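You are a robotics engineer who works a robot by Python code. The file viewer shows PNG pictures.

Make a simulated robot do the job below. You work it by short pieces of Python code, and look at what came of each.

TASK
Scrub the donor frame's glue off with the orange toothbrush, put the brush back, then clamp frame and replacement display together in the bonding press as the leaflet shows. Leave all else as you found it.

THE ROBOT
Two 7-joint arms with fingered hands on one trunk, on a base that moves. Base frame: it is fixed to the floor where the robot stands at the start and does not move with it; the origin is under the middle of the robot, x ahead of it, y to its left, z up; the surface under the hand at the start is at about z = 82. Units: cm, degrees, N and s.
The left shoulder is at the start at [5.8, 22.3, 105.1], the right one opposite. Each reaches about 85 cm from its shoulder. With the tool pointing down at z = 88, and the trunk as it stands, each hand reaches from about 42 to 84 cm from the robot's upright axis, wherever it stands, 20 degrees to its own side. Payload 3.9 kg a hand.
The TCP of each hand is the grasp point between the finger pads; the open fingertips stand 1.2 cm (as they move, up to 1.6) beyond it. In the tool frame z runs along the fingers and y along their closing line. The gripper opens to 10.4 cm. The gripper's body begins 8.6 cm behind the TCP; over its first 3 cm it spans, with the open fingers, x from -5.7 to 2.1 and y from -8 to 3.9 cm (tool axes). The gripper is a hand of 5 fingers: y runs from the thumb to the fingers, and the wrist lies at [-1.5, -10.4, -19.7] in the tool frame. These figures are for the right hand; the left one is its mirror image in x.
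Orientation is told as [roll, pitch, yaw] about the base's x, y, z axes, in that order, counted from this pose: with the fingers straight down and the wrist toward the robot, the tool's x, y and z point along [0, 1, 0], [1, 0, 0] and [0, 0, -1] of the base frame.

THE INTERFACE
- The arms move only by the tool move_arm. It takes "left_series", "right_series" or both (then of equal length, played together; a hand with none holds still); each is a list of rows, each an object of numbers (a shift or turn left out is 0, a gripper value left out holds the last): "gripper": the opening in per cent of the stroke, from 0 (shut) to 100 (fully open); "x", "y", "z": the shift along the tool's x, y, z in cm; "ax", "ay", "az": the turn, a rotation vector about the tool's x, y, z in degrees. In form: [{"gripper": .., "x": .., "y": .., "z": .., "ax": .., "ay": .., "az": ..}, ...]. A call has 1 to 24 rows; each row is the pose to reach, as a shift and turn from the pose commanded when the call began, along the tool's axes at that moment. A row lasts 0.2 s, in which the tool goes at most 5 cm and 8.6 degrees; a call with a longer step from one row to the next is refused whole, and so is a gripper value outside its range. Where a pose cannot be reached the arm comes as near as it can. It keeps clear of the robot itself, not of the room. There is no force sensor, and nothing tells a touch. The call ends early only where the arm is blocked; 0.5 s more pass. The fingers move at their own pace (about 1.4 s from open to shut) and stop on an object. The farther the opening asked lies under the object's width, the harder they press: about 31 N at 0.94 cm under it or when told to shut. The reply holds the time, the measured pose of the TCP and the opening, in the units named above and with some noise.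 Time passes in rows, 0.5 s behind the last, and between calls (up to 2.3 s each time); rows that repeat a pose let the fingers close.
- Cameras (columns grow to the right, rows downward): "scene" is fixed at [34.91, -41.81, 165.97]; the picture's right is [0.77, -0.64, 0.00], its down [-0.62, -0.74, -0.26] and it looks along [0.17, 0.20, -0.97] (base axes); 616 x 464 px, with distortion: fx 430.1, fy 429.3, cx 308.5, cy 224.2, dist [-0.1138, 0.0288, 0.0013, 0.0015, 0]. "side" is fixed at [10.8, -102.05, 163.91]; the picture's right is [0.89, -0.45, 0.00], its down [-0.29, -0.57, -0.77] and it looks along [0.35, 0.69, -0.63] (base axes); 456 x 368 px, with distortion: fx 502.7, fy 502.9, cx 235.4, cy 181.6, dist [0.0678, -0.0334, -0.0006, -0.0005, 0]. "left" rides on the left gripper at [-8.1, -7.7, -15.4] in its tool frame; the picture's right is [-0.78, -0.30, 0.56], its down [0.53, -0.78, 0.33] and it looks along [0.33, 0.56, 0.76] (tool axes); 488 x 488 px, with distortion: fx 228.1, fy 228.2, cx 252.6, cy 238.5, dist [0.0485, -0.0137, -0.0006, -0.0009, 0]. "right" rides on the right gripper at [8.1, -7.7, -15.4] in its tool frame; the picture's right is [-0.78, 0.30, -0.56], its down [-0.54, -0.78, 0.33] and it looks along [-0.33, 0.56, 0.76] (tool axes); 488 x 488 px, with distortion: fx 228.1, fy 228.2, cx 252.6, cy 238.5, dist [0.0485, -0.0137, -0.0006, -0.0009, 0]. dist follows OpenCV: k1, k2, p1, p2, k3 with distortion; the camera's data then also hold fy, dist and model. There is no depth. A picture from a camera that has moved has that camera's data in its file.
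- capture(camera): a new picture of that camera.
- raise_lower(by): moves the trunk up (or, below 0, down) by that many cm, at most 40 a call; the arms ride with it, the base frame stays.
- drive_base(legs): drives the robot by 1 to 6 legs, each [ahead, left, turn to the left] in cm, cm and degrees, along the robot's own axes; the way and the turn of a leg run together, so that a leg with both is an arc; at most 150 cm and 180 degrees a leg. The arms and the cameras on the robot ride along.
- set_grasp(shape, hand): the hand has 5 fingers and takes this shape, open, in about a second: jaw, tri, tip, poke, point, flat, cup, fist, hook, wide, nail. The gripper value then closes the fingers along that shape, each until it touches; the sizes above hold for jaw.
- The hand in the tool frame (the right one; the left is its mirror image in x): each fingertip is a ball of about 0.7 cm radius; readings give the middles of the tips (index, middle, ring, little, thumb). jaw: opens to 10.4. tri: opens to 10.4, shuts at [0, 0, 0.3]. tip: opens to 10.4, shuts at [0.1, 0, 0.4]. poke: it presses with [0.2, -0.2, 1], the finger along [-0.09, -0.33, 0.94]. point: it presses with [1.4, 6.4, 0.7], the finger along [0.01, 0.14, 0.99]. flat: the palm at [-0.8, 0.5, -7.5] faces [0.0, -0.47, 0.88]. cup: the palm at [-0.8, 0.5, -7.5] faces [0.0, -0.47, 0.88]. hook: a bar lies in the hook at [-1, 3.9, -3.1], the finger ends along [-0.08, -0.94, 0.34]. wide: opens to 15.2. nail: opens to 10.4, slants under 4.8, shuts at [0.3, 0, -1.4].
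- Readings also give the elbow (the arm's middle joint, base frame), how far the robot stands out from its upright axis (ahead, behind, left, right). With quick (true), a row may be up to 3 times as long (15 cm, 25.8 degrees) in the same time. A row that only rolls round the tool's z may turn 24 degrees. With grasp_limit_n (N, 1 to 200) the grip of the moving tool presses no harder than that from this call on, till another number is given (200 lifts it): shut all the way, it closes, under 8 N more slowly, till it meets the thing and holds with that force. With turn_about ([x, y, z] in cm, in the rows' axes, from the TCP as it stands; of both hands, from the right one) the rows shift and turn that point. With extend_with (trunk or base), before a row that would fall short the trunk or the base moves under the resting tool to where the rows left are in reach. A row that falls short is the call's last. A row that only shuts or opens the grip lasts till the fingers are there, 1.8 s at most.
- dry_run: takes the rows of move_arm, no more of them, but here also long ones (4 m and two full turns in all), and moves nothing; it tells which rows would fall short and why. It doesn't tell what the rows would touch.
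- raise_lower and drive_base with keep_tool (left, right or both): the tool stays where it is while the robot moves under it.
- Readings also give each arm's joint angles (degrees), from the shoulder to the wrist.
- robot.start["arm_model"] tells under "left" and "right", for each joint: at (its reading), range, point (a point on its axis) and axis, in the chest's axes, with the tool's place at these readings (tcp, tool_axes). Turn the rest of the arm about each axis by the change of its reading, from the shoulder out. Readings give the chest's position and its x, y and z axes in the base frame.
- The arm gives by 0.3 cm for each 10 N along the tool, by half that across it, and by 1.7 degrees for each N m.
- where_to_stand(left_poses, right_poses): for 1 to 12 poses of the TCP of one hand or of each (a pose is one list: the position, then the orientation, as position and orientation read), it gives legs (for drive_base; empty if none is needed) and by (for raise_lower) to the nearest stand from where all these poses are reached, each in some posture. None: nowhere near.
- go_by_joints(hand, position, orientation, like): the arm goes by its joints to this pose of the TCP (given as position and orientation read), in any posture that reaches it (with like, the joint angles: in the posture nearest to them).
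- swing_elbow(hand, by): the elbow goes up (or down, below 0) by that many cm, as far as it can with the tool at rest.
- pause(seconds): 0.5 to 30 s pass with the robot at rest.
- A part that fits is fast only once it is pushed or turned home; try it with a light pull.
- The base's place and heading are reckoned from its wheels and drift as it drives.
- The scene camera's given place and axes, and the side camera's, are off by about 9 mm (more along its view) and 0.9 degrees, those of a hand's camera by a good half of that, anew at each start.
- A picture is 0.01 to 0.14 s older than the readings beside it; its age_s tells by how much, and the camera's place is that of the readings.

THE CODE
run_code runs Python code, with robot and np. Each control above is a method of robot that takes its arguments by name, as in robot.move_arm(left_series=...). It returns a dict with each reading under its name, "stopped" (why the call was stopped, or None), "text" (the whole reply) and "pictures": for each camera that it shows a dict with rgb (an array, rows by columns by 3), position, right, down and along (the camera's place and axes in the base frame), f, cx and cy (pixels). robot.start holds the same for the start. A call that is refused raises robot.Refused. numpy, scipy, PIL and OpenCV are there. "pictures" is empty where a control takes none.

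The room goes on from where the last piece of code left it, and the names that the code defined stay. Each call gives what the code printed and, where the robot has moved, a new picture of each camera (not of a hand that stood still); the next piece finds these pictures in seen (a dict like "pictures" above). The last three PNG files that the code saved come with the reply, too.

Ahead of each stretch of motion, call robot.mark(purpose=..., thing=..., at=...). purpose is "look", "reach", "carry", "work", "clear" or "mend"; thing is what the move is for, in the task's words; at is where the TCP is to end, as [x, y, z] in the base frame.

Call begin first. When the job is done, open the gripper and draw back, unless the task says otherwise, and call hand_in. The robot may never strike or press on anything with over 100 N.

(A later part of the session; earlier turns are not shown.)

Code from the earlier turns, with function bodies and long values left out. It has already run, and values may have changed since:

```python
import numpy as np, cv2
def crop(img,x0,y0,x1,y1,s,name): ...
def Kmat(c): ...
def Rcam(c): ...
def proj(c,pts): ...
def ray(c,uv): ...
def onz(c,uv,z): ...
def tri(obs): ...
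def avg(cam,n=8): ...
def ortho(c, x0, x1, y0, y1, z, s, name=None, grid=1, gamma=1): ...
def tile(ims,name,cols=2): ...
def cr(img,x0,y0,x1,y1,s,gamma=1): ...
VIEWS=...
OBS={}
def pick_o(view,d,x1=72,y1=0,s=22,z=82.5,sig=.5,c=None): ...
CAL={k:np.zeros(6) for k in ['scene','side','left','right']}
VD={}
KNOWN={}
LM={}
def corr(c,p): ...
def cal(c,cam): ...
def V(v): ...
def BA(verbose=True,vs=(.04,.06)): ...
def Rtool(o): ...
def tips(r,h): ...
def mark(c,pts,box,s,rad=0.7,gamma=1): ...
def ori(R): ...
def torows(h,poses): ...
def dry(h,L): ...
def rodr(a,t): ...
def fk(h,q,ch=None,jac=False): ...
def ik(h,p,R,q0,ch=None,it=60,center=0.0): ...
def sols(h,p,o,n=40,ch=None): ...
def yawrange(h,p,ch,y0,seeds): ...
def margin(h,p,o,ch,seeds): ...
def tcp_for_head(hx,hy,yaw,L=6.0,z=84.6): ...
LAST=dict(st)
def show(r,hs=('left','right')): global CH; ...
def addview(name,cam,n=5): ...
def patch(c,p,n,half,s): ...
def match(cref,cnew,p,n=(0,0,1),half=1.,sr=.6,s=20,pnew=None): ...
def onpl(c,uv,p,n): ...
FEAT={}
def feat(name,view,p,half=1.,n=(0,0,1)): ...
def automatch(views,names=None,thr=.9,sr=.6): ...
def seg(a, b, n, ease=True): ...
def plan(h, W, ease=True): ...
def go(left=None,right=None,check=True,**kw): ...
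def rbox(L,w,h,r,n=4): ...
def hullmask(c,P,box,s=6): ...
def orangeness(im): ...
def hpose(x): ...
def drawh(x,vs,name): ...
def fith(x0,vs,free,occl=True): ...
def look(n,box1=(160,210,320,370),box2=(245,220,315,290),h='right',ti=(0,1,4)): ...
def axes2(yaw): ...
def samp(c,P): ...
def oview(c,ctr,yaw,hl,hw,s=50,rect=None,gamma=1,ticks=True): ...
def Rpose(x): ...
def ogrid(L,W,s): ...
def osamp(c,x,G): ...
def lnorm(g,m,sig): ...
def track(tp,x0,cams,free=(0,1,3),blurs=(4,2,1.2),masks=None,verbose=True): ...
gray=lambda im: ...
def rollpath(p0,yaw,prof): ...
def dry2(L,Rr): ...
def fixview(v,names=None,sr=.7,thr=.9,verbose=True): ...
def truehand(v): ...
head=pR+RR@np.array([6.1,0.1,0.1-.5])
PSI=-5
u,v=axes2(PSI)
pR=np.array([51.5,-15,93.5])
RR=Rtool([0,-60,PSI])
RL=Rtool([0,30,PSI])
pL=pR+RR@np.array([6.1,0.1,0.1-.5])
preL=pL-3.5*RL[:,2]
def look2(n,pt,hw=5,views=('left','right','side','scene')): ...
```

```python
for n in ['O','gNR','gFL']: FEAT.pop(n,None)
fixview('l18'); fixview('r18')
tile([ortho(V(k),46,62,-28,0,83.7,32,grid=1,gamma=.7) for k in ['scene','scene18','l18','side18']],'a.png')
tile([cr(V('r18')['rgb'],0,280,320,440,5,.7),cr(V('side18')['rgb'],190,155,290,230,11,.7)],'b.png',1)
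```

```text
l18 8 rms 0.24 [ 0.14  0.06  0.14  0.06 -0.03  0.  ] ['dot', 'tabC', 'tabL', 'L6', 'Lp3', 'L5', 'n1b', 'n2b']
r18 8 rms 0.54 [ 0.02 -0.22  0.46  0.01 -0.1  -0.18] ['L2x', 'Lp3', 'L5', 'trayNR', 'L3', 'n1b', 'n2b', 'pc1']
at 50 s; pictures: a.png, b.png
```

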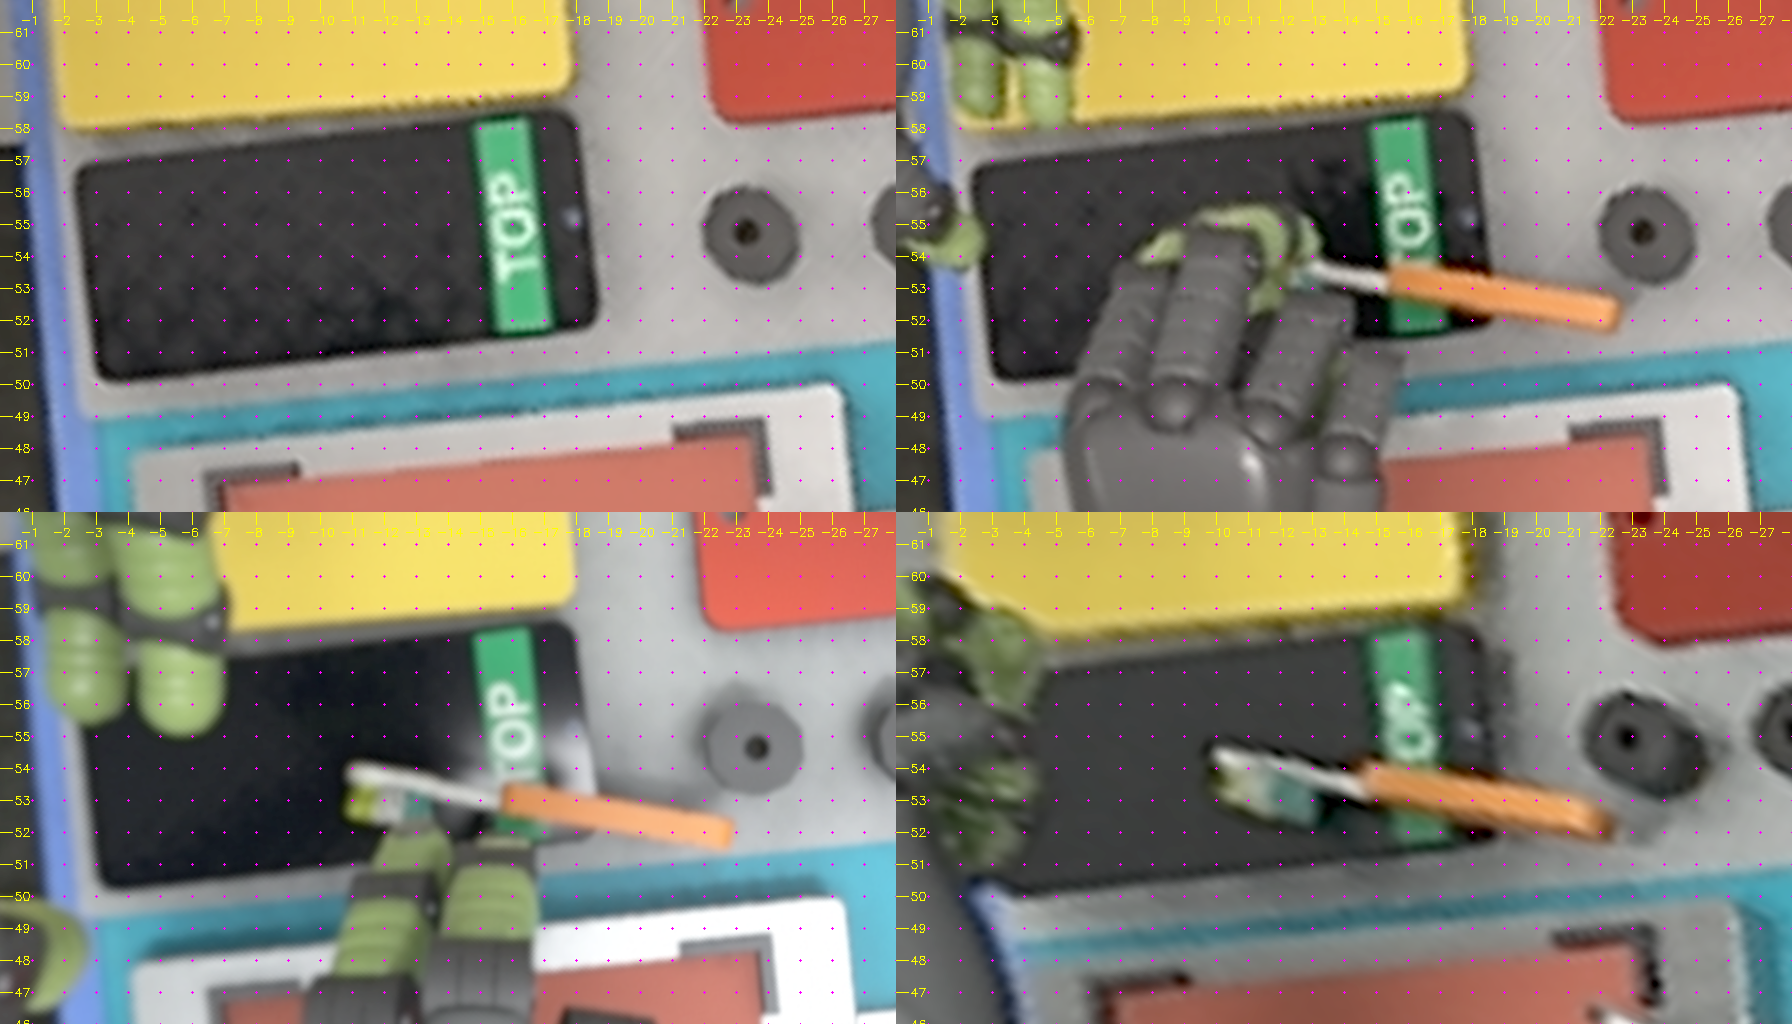

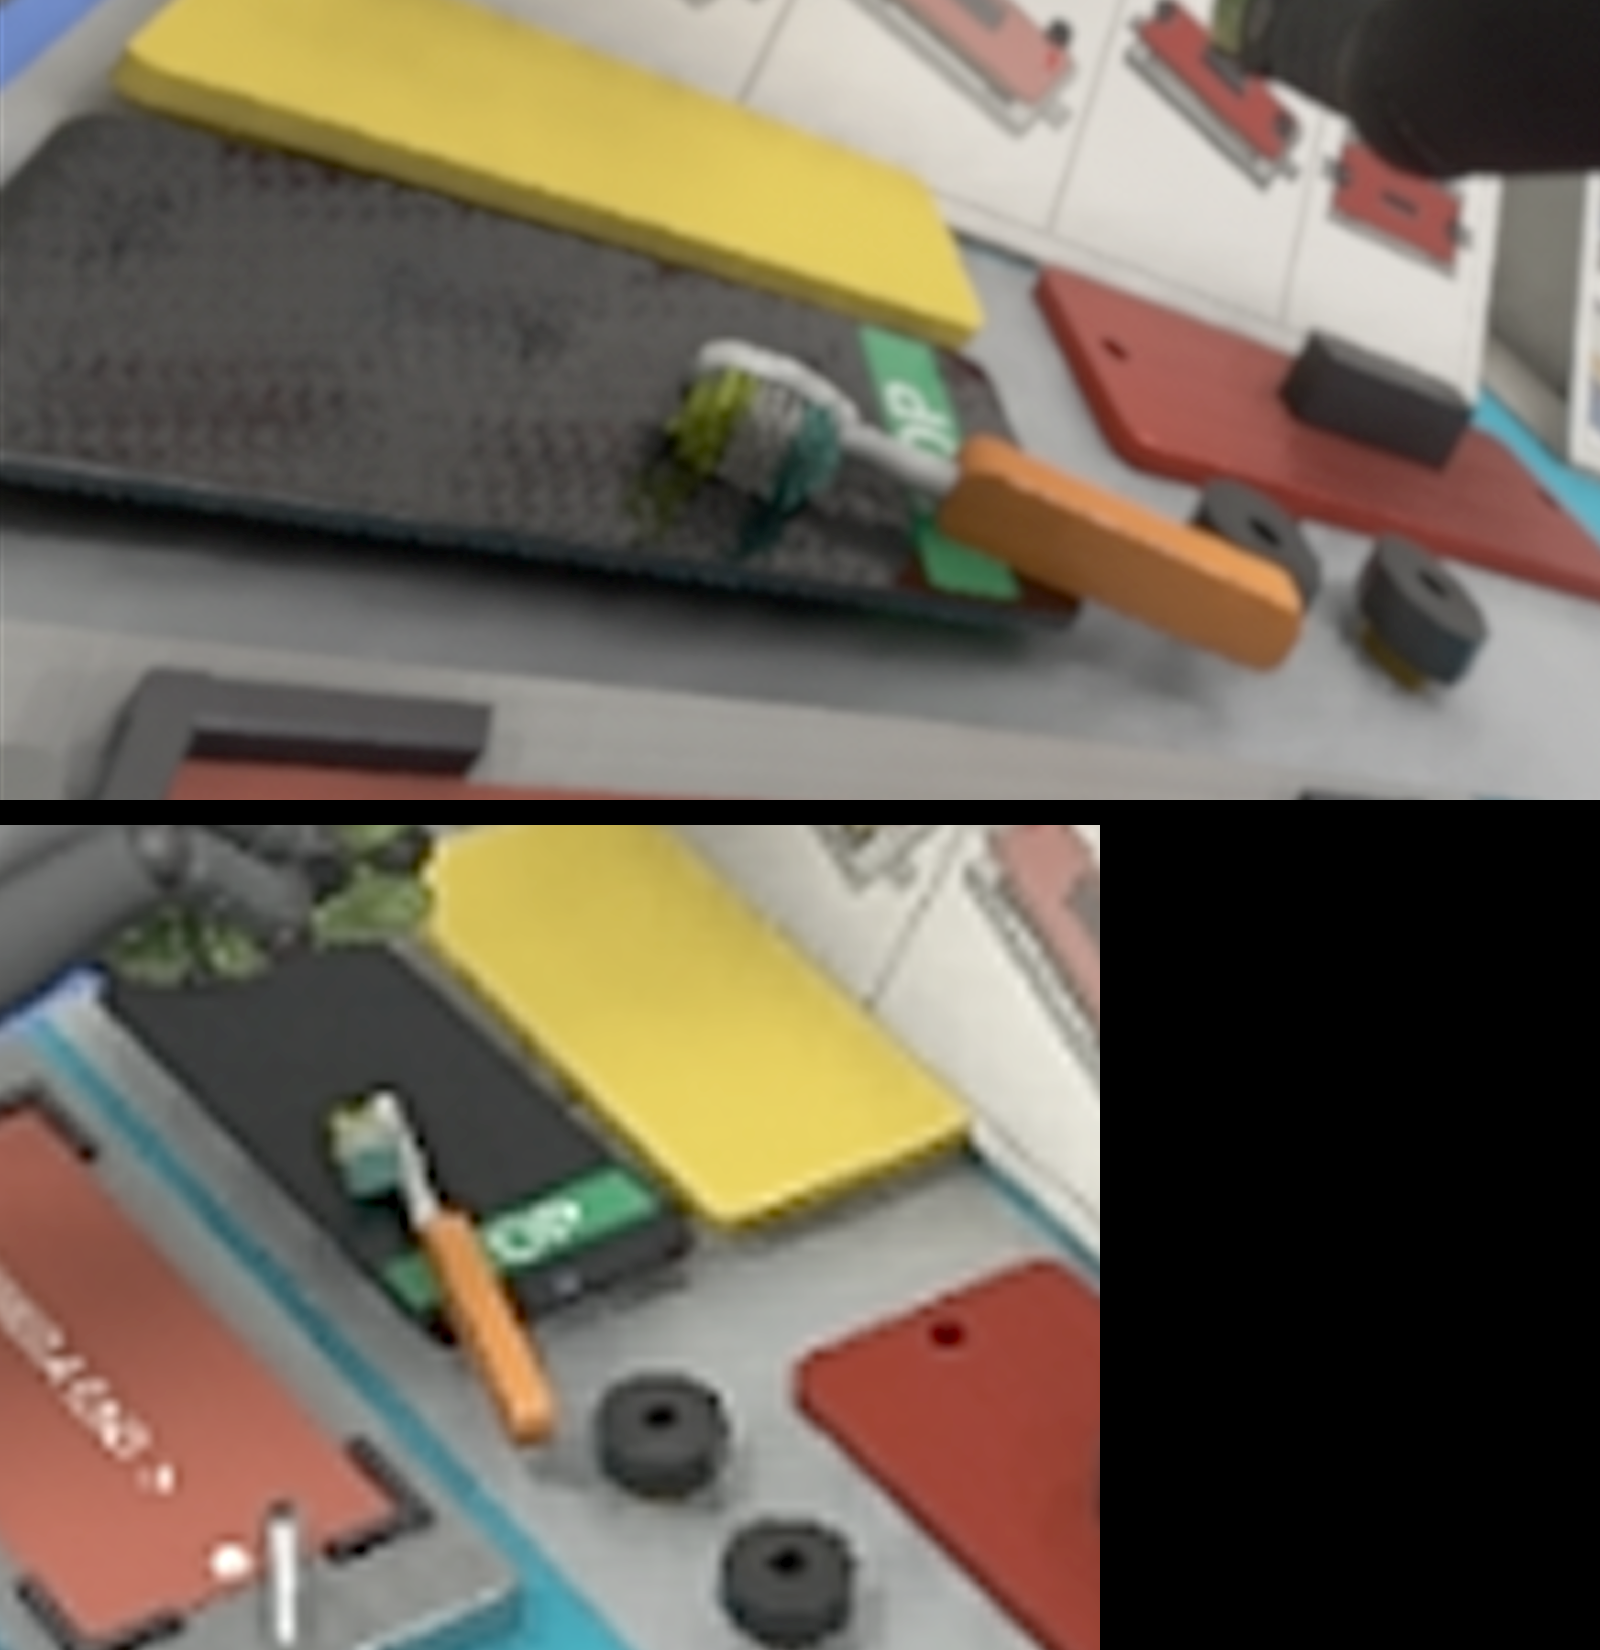

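```python
robot.mark(purpose='look',thing='fingertip pads, to grip the toothbrush safely',at=[48,-3,96.5])
r=go(left=plan('left',[([48,-3,96.5],[7.8,0,-78],66,13)]))
def profile(nm):
    c=addview(nm,'right',6); p=np.array(LAST['left_position']); R=Rtool(LAST['left_orientation']); s=70
    Y,Z=np.meshgrid(np.arange(-7*s,7*s)/s,np.arange(-5*s,1.6*s)/s)
    im,ok=samp(c,p+(.0*R[:,0])+Y[...,None]*R[:,1]+Z[...,None]*R[:,2]); im=(255*(np.clip(im,0,255)/255)**.7).astype(np.uint8).copy()
    for y in range(-7,7):
        for z in range(-5,2): cv2.circle(im,((y+7)*s,(z+5)*s),2,(255,0,255),-1)
    cv2.line(im,(0,5*s),(14*s,5*s),(0,255,255),1); cv2.line(im,(7*s,0),(7*s,7*s),(0,255,255),1)
    for t in np.array(LAST['left_fingertips'])[[0,1,4]]: cv2.circle(im,(int((t[1]+7)*s),int((t[2]+5)*s)),5,(255,0,0),2)
    return im
pr1=profile('rp1'); tile([pr1],'a.png',1)
```

```text
t 52.9 stopped None base [-0.18, 0.06, -0.2] chest [2.07, -0.1, 105.66]
left [47.95, -2.99, 96.52] [8.0, -0.1, -78.0] cmd [48.  -3.  96.5] [  7.8   0.  -78. ] w 6.76 q [103.  26. -74. 102.  91. -70.  -3.]
   tips [[-0.94, 4.22, 0.45], [0.95, 4.21, 0.37], [2.49, -0.69, -5.49], [3.57, -0.78, -6.14], [-0.04, -4.19, 0.31]]
at 53 s; pictures: scene, left, side, a.png
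```

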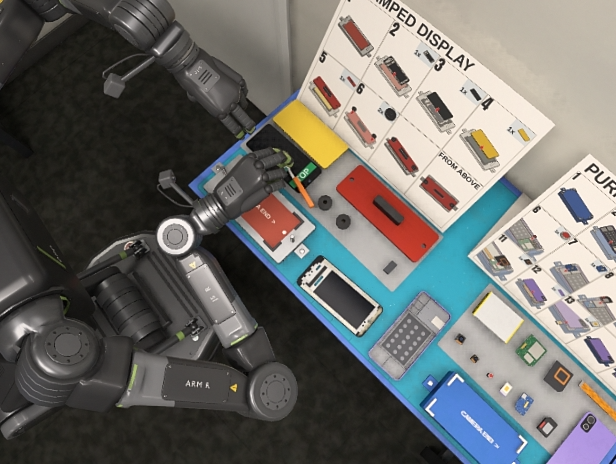

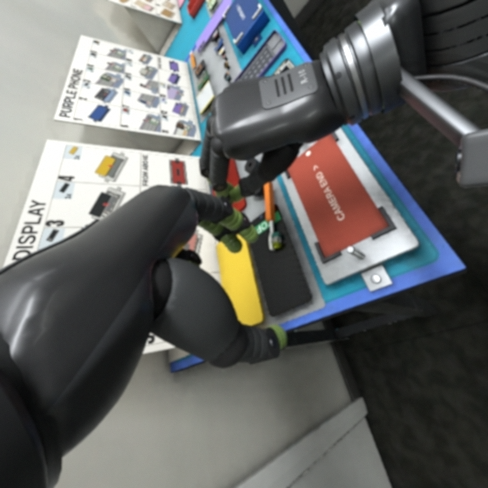

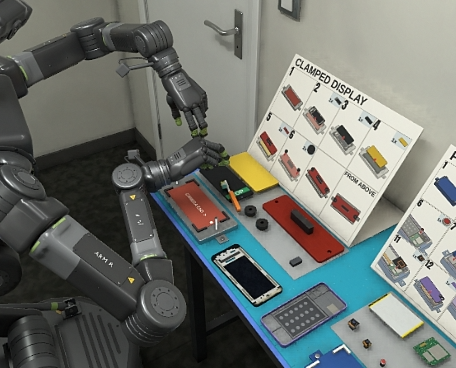

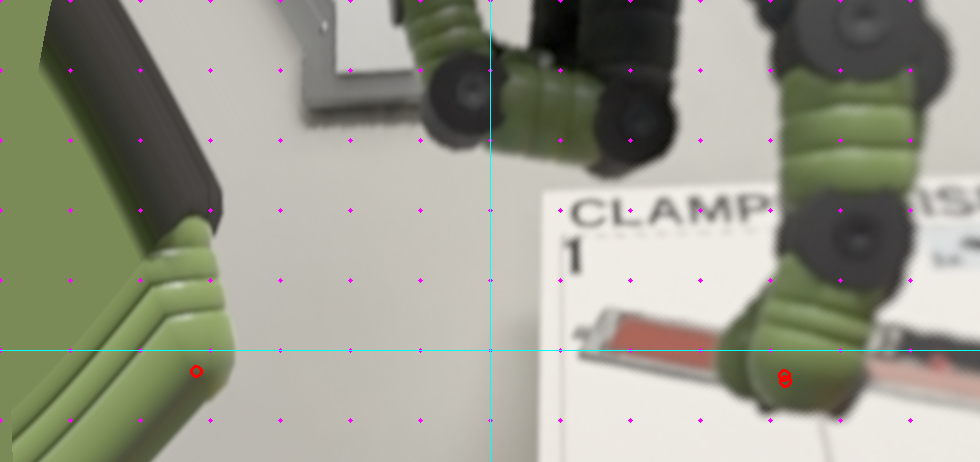

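```python
r=go(left=plan('left',[(None,None,9,1),(None,None,9,1)]))
pr2=profile('rp2'); tile([pr1,pr2],'a.png',1)
```

```text
t 54.8 stopped None base [-0.18, 0.06, -0.2] chest [2.08, -0.1, 105.66]
left [47.96, -2.98, 96.49] [7.9, 0.0, -77.9] cmd [48.  -3.  96.5] [  7.8   0.  -78. ] w 0.93 q [103.  26. -74. 102.  91. -70.  -3.]
   tips [[-0.81, 0.7, 0.37], [0.92, 0.7, 0.19], [2.45, -0.87, -5.84], [3.61, -0.8, -6.56], [-0.1, -0.52, -0.01]]
at 55 s; pictures: scene, left, side, a.png
```

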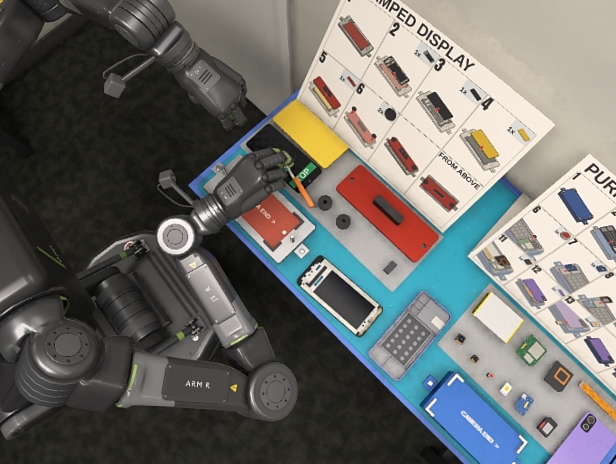

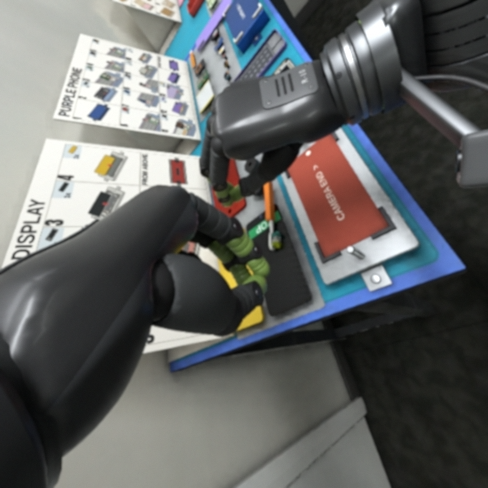

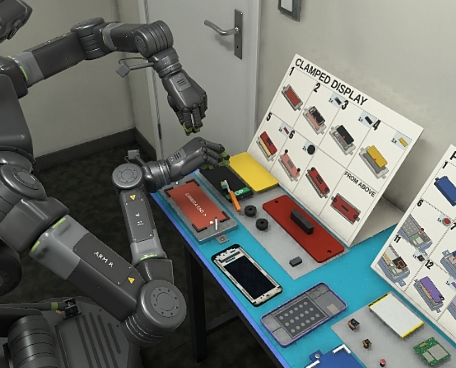

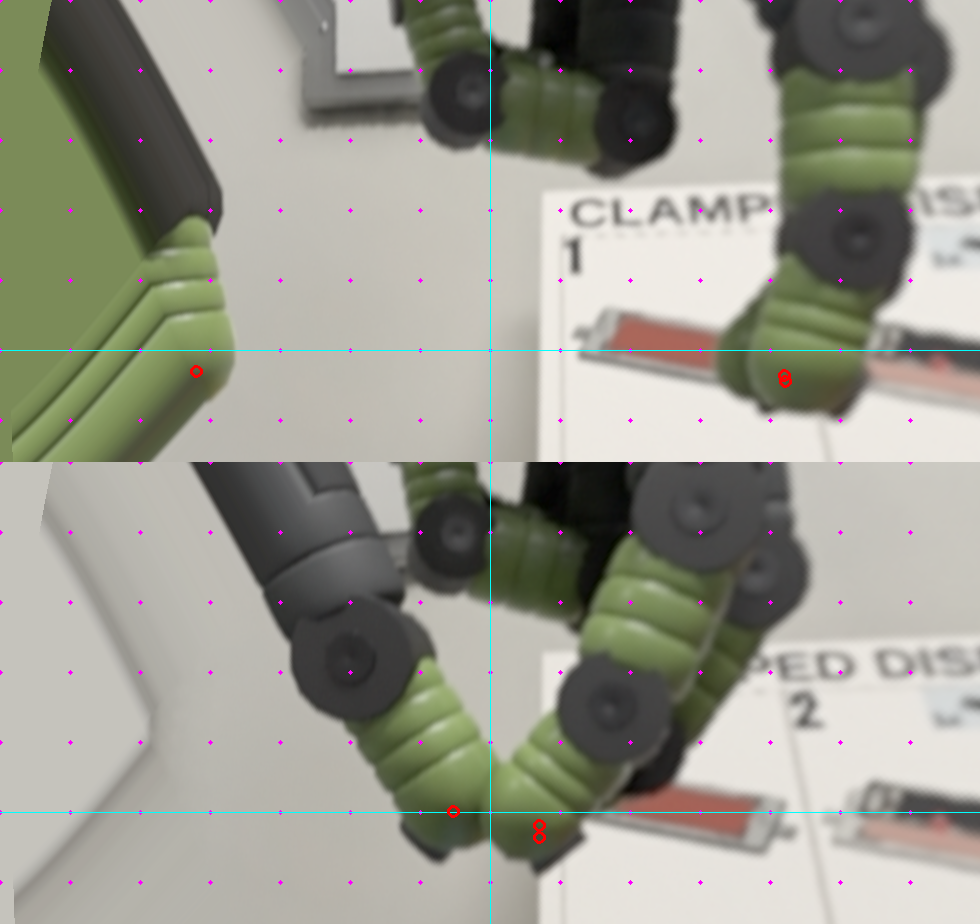

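```python
a=cr(VIEWS['r16']['c']['rgb'],160,215,290,315,7); b=cr(VIEWS['r17']['c']['rgb'],160,215,290,315,7)
m=np.dstack([gray(a),gray(b),gray(b)]).astype(np.uint8)
tile([a,b,m,cr(VIEWS['r15']['c']['rgb'],160,215,290,315,7)],'a.png')
tile([ortho(V(k),50,57,-25,-9,84.37,55,grid=1,gamma=.8) for k in ['scene18','l18','side18','r18']],'b.png')
```

```text
at 55 s; pictures: a.png, b.png
```

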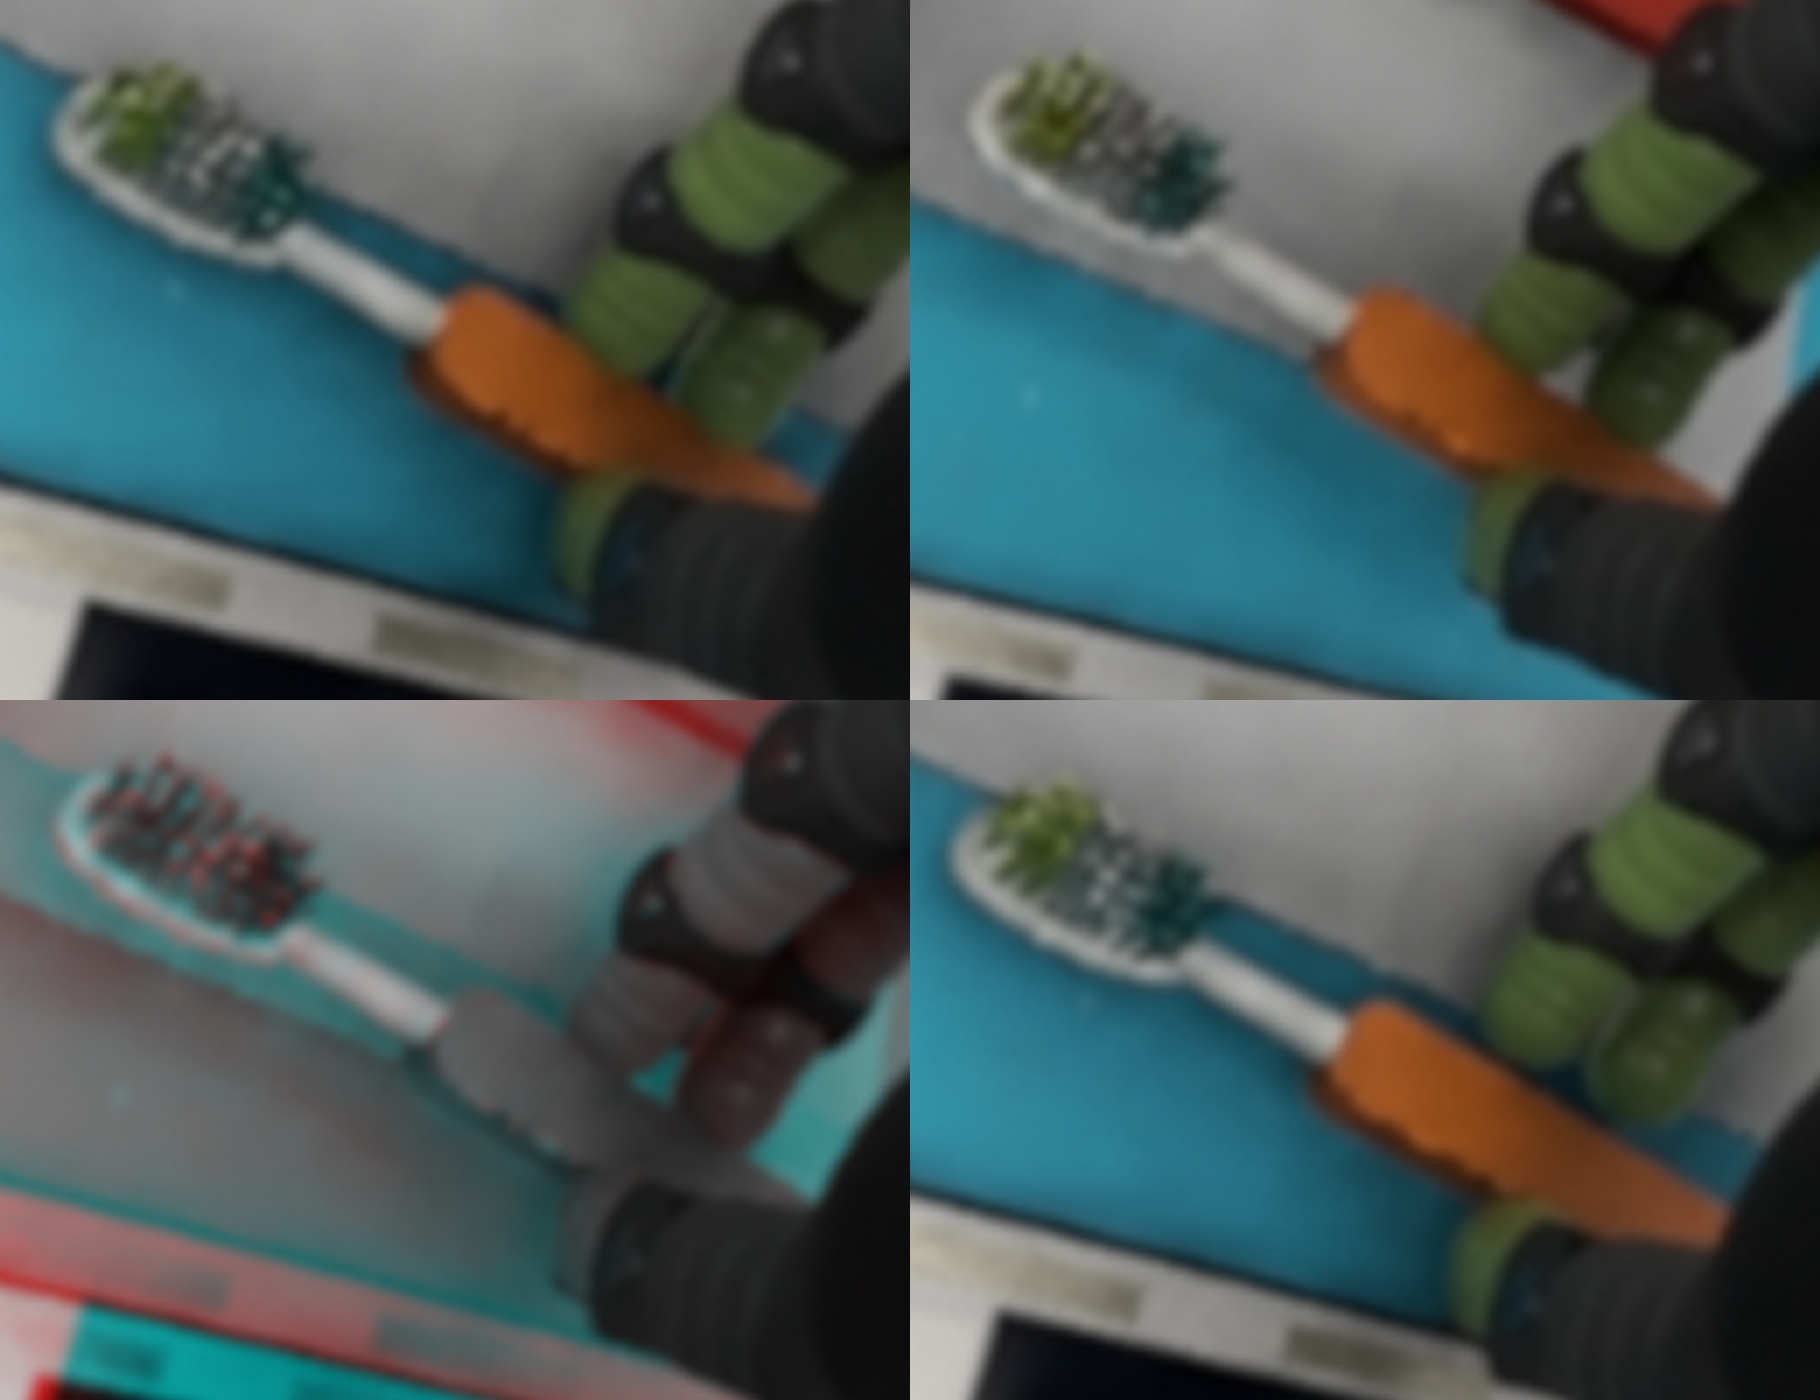

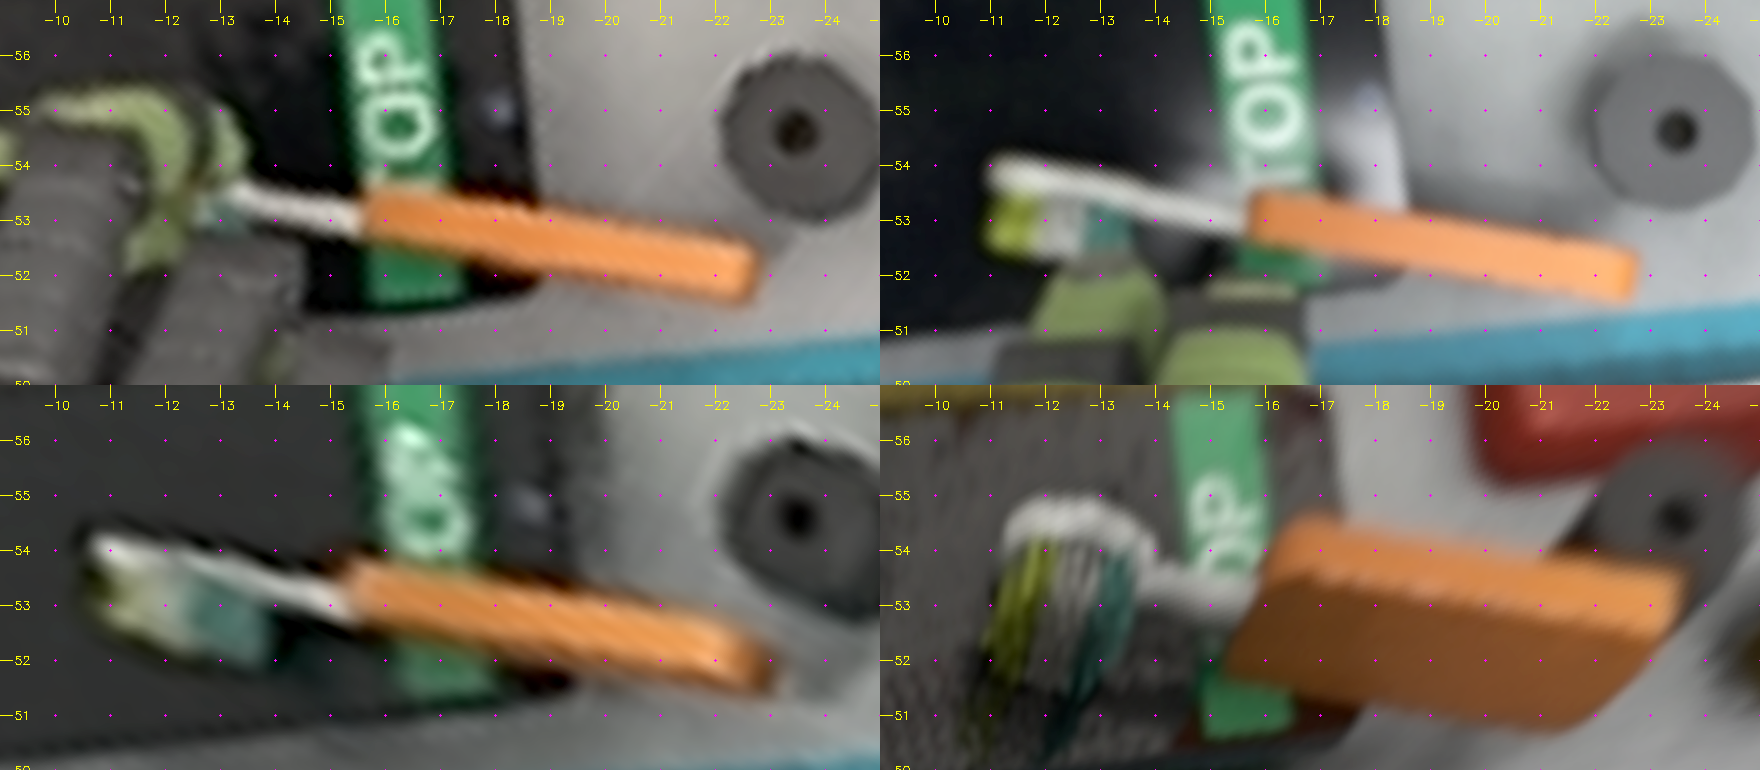

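```python
addview('l19','left',5); addview('r19','right',5)
for n in ['ti2','tm2','tt2']:
    KNOWN.pop(n); LM.pop(n)
    for k in [k for k in OBS if k[0]==n]: del OBS[k]
for n in ['pc1','pc2','prc','n1b','n2b']: pass
feat('brNL','l18',[39.1,-7.75,84.05],.5) 
for v in ['l19','r19','l18','r18']: fixview(v,sr=.9,thr=.88)
def BA2(vs=(.1,.1),drop=(),verbose=True):
    from scipy.sparse import lil_matrix
    cams=list(CAL); O={k:o for k,o in OBS.items() if k[0] not in drop}
    cnt={}
    for k,v in O: cnt.setdefault(k,set()).add(VIEWS[v]['cam'] if VIEWS[v]['cam'] in('scene','side') else v)
    names=[n for n in cnt if len(cnt[n])>=2 and n in LM]; ix={n:i for i,n in enumerate(names)}
    by={v:[k for k,w in O if w==v and k in ix] for v in VIEWS}; by={v:b for v,b in by.items() if len(b)>=3}
    hv=[v for v in by if VIEWS[v]['cam'] in('left','right')]
    UV={v:np.array([O[(k,v)][0] for k in by[v]]) for v in by}; SG={v:np.array([max(O[(k,v)][1],.35 if v in hv else .25) for k in by[v]]) for v in by}
    x=np.concatenate([CAL[c] for c in cams]+[VD.get(v,np.zeros(6)) for v in hv]+[LM[n] for n in names]); o=24+6*len(hv)
    for it in range(6):
        H=np.zeros((len(x),len(x))); g=np.zeros(len(x)); E={}
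        for v in by:
            ci=6*cams.index(VIEWS[v]['cam']); vi=24+6*hv.index(v) if v in hv else None
            p=x[ci:ci+6]+(x[vi:vi+6] if vi else 0); li=np.array([o+3*ix[k] for k in by[v]]); L=x[li[:,None]+np.arange(3)]
            c=corr(VIEWS[v]['c'],p); b=proj(c,L); e=b-UV[v]; E[v]=np.linalg.norm(e,axis=1)
            J=np.zeros((len(L),2,len(x)))
            for k in range(6):
                d=(proj(corr(VIEWS[v]['c'],p+1e-4*np.eye(6)[k]),L)-b)/1e-4; J[:,:,ci+k]=d
                if vi: J[:,:,vi+k]=d
            for k in range(3): J[np.arange(len(L)),:,li+k]=(proj(c,L+1e-4*np.eye(3)[k])-b)/1e-4
            w=np.repeat(1/SG[v]**2/(1+(E[v]/SG[v]/2)**2),2); J=J.reshape(-1,len(x)); H+=J.T@(J*w[:,None]); g+=J.T@(w*e.ravel())
        pw=np.concatenate([np.array([.5,.5,.9,.55,.55,.55]) if c in('scene','side') else np.array([.3,.3,.4,.33,.33,.33]) for c in cams]+[[vs[0]]*3+[vs[1]]*3]*len(hv))**-2.
        H[np.arange(o),np.arange(o)]+=pw; g[:o]+=pw*x[:o]; H[np.arange(o,len(x)),np.arange(o,len(x))]+=.05
        x=x-np.linalg.solve(H,g)
    sd=np.sqrt(np.diag(np.linalg.inv(H)))
    for i,c in enumerate(cams): CAL[c]=x[6*i:6*i+6]
    for i,v in enumerate(hv): VD[v]=x[24+6*i:30+6*i]
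    for n in names: LM[n]=x[o+3*ix[n]:o+3*ix[n]+3]
    if verbose:
        for i,c in enumerate(cams): print(c,CAL[c].round(2),'+-',sd[6*i:6*i+6].round(2))
        for v in hv: print(v,len(E[v]),'rms %.2f'%np.sqrt((E[v]**2).mean()),VD[v].round(2))
        for n in ['dot','C','O','fFL','hL','n1','trayNR']: print(n,LM[n].round(2),sd[o+3*ix[n]:o+3*ix[n]+3].round(2))
BA2(drop=('pc1','pc2','prc'))
```

```text
l19 16 rms 0.40 [-0.08 -0.38  0.1   0.26  0.12 -0.02] ['dot', 'gt', 'C', 'trayNL', 'END', 'MER', 'L3', 'L4', 'Lp1', 'Lp4', 'Lp5', 'L1x', 'n2b', 'pc1', 'pp3', 'brNL']
r19 11 rms 0.46 [ 0.01 -0.24  0.46  0.03 -0.09 -0.17] ['trayNR', 'L6', 'L2x', 'L3', 'Lp3', 'L2', 'L5', 'Lp6', 'n2b', 'n1b', 'pc1']
l18 10 rms 0.65 [0.15 0.05 0.14 0.08 0.01 0.  ] ['dot', 'tabC', 'tabL', 'L6', 'Lp3', 'L5', 'n1b', 'n2b', 'brNL', 'prc']
r18 8 rms 0.53 [ 0.02 -0.22  0.46  0.01 -0.1  -0.18] ['L2x', 'Lp3', 'L5', 'trayNR', 'L3', 'n1b', 'n2b', 'pc1']
scene [-0.3   0.08  0.82 -0.02 -0.43  0.3 ] +- [0.2  0.21 0.2  0.14 0.13 0.09]
side [-0.2  -0.49  0.01 -0.55 -0.15  0.15] +- [0.21 0.21 0.29 0.1  0.1  0.09]
left [ 0.02  0.22  1.06  0.3  -0.13 -0.17] +- [0.1  0.1  0.11 0.12 0.12 0.11]
right [-0.03  0.33  0.1   0.15 -0.1  -0.35] +- [0.09 0.09 0.08 0.1  0.1  0.09]
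r0 33 rms 0.28 [-0.    0.07 -0.04  0.08 -0.    0.03]
l0 22 rms 0.22 [-0.01  0.08 -0.02  0.02 -0.02 -0.03]
r1 23 rms 0.20 [ 0.09 -0.    0.07 -0.01 -0.03 -0.03]
r2 17 rms 0.55 [ 0.07  0.08 -0.1  -0.05 -0.02  0.05]
r3 11 rms 0.19 [ 0.02 -0.01  0.05 -0.04  0.01 -0.04]
r4 14 rms 0.24 [-0.02  0.01  0.06  0.04 -0.05  0.04]
r5 8 rms 0.07 [-0.02 -0.02 -0.02 -0.    0.03  0.03]
r6 7 rms 0.08 [-0.19  0.02  0.02 -0.03  0.07  0.03]
r7 10 rms 0.14 [-0.06  0.13 -0.03  0.06 -0.    0.05]
r8 8 rms 0.12 [ 0.04  0.02 -0.11  0.02  0.02 -0.04]
r9 8 rms 0.09 [-0.   -0.04  0.04 -0.03 -0.02  0.03]
r10 8 rms 0.09 [-0.06 -0.06 -0.   -0.05  0.04 -0.01]
r11 7 rms 0.07 [ 0.11 -0.05 -0.06  0.   -0.03  0.01]
r12 10 rms 0.25 [ 0.1  -0.17 -0.05 -0.07 -0.01 -0.01]
r13 13 rms 0.22 [ 0.04  0.06 -0.02  0.03  0.01  0.02]
r14 9 rms 0.12 [ 0.06  0.    0.02  0.02  0.01 -0.01]
r15 7 rms 0.11 [-0.01  0.    0.07  0.01 -0.01 -0.03]
r16 8 rms 0.07 [-0.    0.02  0.06  0.01  0.   -0.03]
r17 8 rms 0.06 [-0.03 -0.01 -0.06 -0.01 -0.    0.  ]
l18 9 rms 0.18 [ 0.04 -0.02  0.14 -0.02 -0.02 -0.03]
r18 7 rms 0.12 [-0.06  0.    0.06  0.02 -0.01 -0.05]
l19 15 rms 0.19 [-0.03 -0.04 -0.06  0.02  0.03  0.05]
r19 10 rms 0.15 [-0.07 -0.01  0.05  0.03 -0.01 -0.06]
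dot [ 44.57 -23.12  83.49] [0.07 0.1  0.09]
C [ 43.43 -11.23  83.53] [0.07 0.1  0.1 ]
O [ 55.02 -16.05  83.15] [0.08 0.1  0.1 ]
fFL [ 48.04 -34.32  82.23] [0.07 0.11 0.09]
hL [ 62.3  -23.    82.81] [0.09 0.11 0.12]
n1 [ 54.67 -23.52  83.87] [0.07 0.11 0.11]
trayNR [ 53.47 -45.41  82.09] [0.07 0.13 0.09]
at 55 s; pictures: none, as the robot has not moved
```

```python
def profile2(nm,x0=0.):
    VD[nm]=VD['r19']; c=V(nm); p,R=truehand('l19'); s=100; rd=VIEWS[nm]['rd']
    Y,Z=np.meshgrid(np.arange(-5.5*s,5.5*s)/s,np.arange(-2.5*s,1.6*s)/s)
    im,ok=samp(c,p+np.where(Y>0,x0,0)[...,None]*R[:,0]+Y[...,None]*R[:,1]+Z[...,None]*R[:,2]); im=(255*(np.clip(im,0,255)/255)**.7).astype(np.uint8).copy(); im[~ok]=255
    for y in np.arange(-5.5,5.5,.5):
        for z in np.arange(-2.5,1.6,.5): cv2.circle(im,(int((y+5.5)*s),int((z+2.5)*s)),2,(255,0,255),-1)
    cv2.line(im,(0,250),(1100,250),(0,255,255),1); cv2.line(im,(550,0),(550,700),(0,255,255),1)
    for t in np.array(rd['left_fingertips'])[[0,1,4]]: cv2.circle(im,(int((t[1]+5.5)*s),int((t[2]+2.5)*s)),70,(255,0,0),1)
    return im
tile([profile2('rp1',-.9),profile2('rp2',-.9)],'a.png',1)
tile([ortho(V(k),50,57,-25,-9,83.85,55,grid=1,gamma=.8) for k in ['scene18','l18','side18','l19']],'b.png')
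```

```text
at 55 s; pictures: a.png, b.png
```

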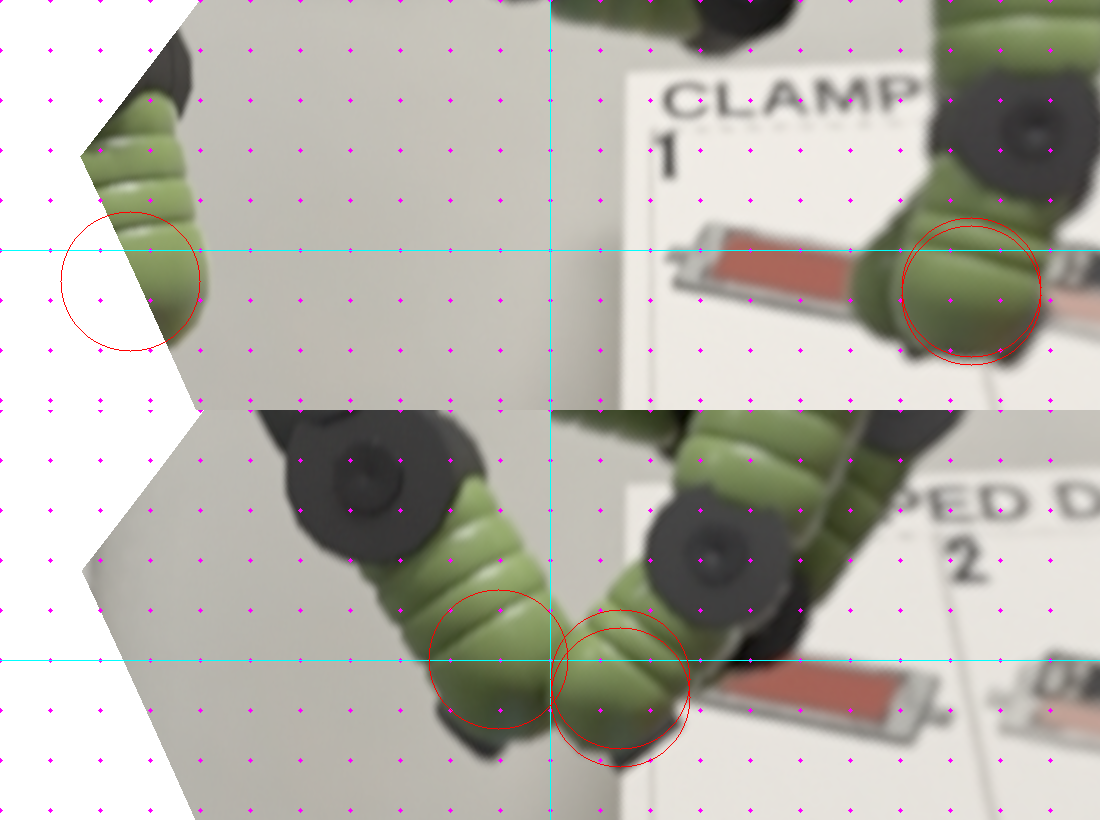

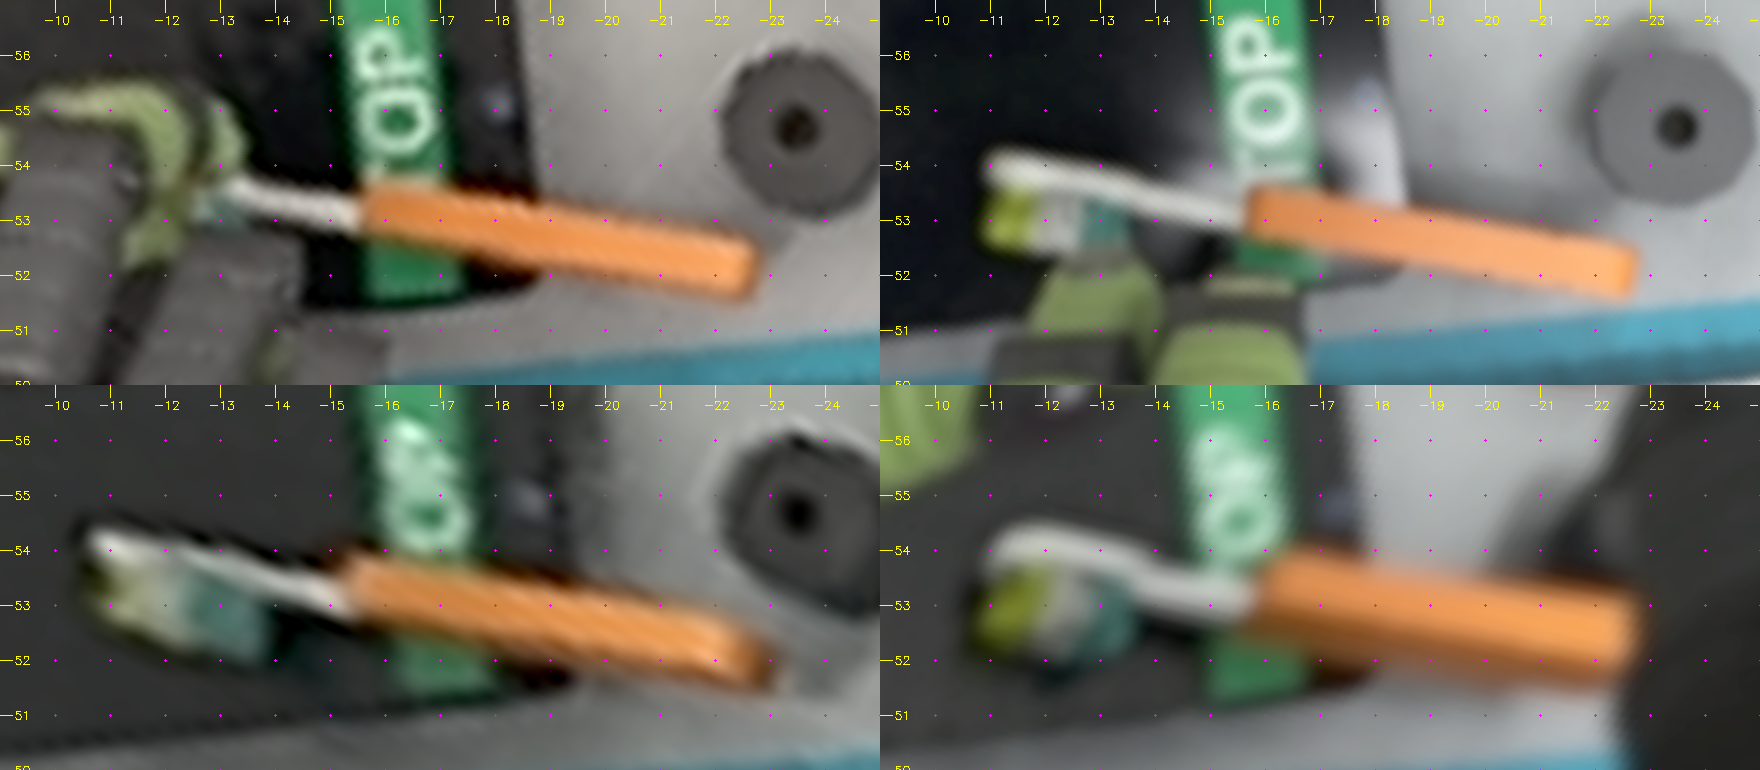

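```python
robot.mark(purpose='mend',thing='orange toothbrush, picked up by its head to turn it over',at=[53.1,-12.35,86.2])
r=go(right=plan('right',[([54,-26,95],[0,-35,-5],25,5),([54,-34,95],[0,10,-5],None,8)],ease=False),left=plan('left',[([50,-5,95],[4,0,-50],45,5),([53.1,-12.35,87.5],[0,0,-11],25,7),([53.1,-12.35,86.2],None,None,2)],ease=False))
look2(20,np.array([53.1,-13,84.5]),4.5); fixview('l20'); fixview('r20'); p,R=truehand('l20'); print(p.round(2),ori(R).round(1))
tile([ortho(V(k),49,57,-25,-9,83.85,55,grid=1,gamma=.8) for k in ['l20','side20']],'b.png')
```

```text
t 58.1 stopped None base [-0.18, 0.06, -0.2] chest [2.12, -0.24, 105.59]
left [53.06, -12.37, 86.35] [0.1, 0.0, -11.0] cmd [ 53.1  -12.35  86.2 ] [  0.   0. -11.] w 2.58 q [100.   2. -89.  88.  55. -82.  77.]
   tips [[-0.78, 2.03, 0.41], [0.91, 2.05, 0.42], [2.51, -0.7, -5.43], [3.57, -0.76, -6.15], [0.04, -1.98, 0.33]]
right [54.01, -34.11, 95.08] [0.2, 10.0, -4.8] cmd [ 54. -34.  95.] [-0. 10. -5.] w 2.52 q [  83.   56.  -45.   98.   66. -100.   35.]
   tips [[0.91, 2.02, 0.44], [-0.86, 1.92, 0.39], [-2.48, -0.65, -5.53], [-3.57, -0.8, -6.21], [-0.03, -2.09, 0.28]]
l20 13 rms 0.87 [-0.04 -0.14 -0.02  0.13  0.    0.08] ['C', 'trayNL', 'MER', 'L6', 'L2x', 'Lp3', 'L5', 'hL2', 'n1b', 'n2b', 'pc2', 'END', 'Lp2']
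r20 14 rms 0.65 [ 0.07 -0.07  0.01  0.   -0.08  0.1 ] ['dot', 'LF', 'LE', 'Lp1', 'Lp2', 'Lp3', 'Lp4', 'pp1', 'n1b', 'n2b', 'pc1', 'pc2', 'pp3', 'pp4']
[ 53.13 -12.41  86.42] [  0.1   0.1 -10.9]
at 58 s; pictures: scene, right, left, side, a.png, b.png
```

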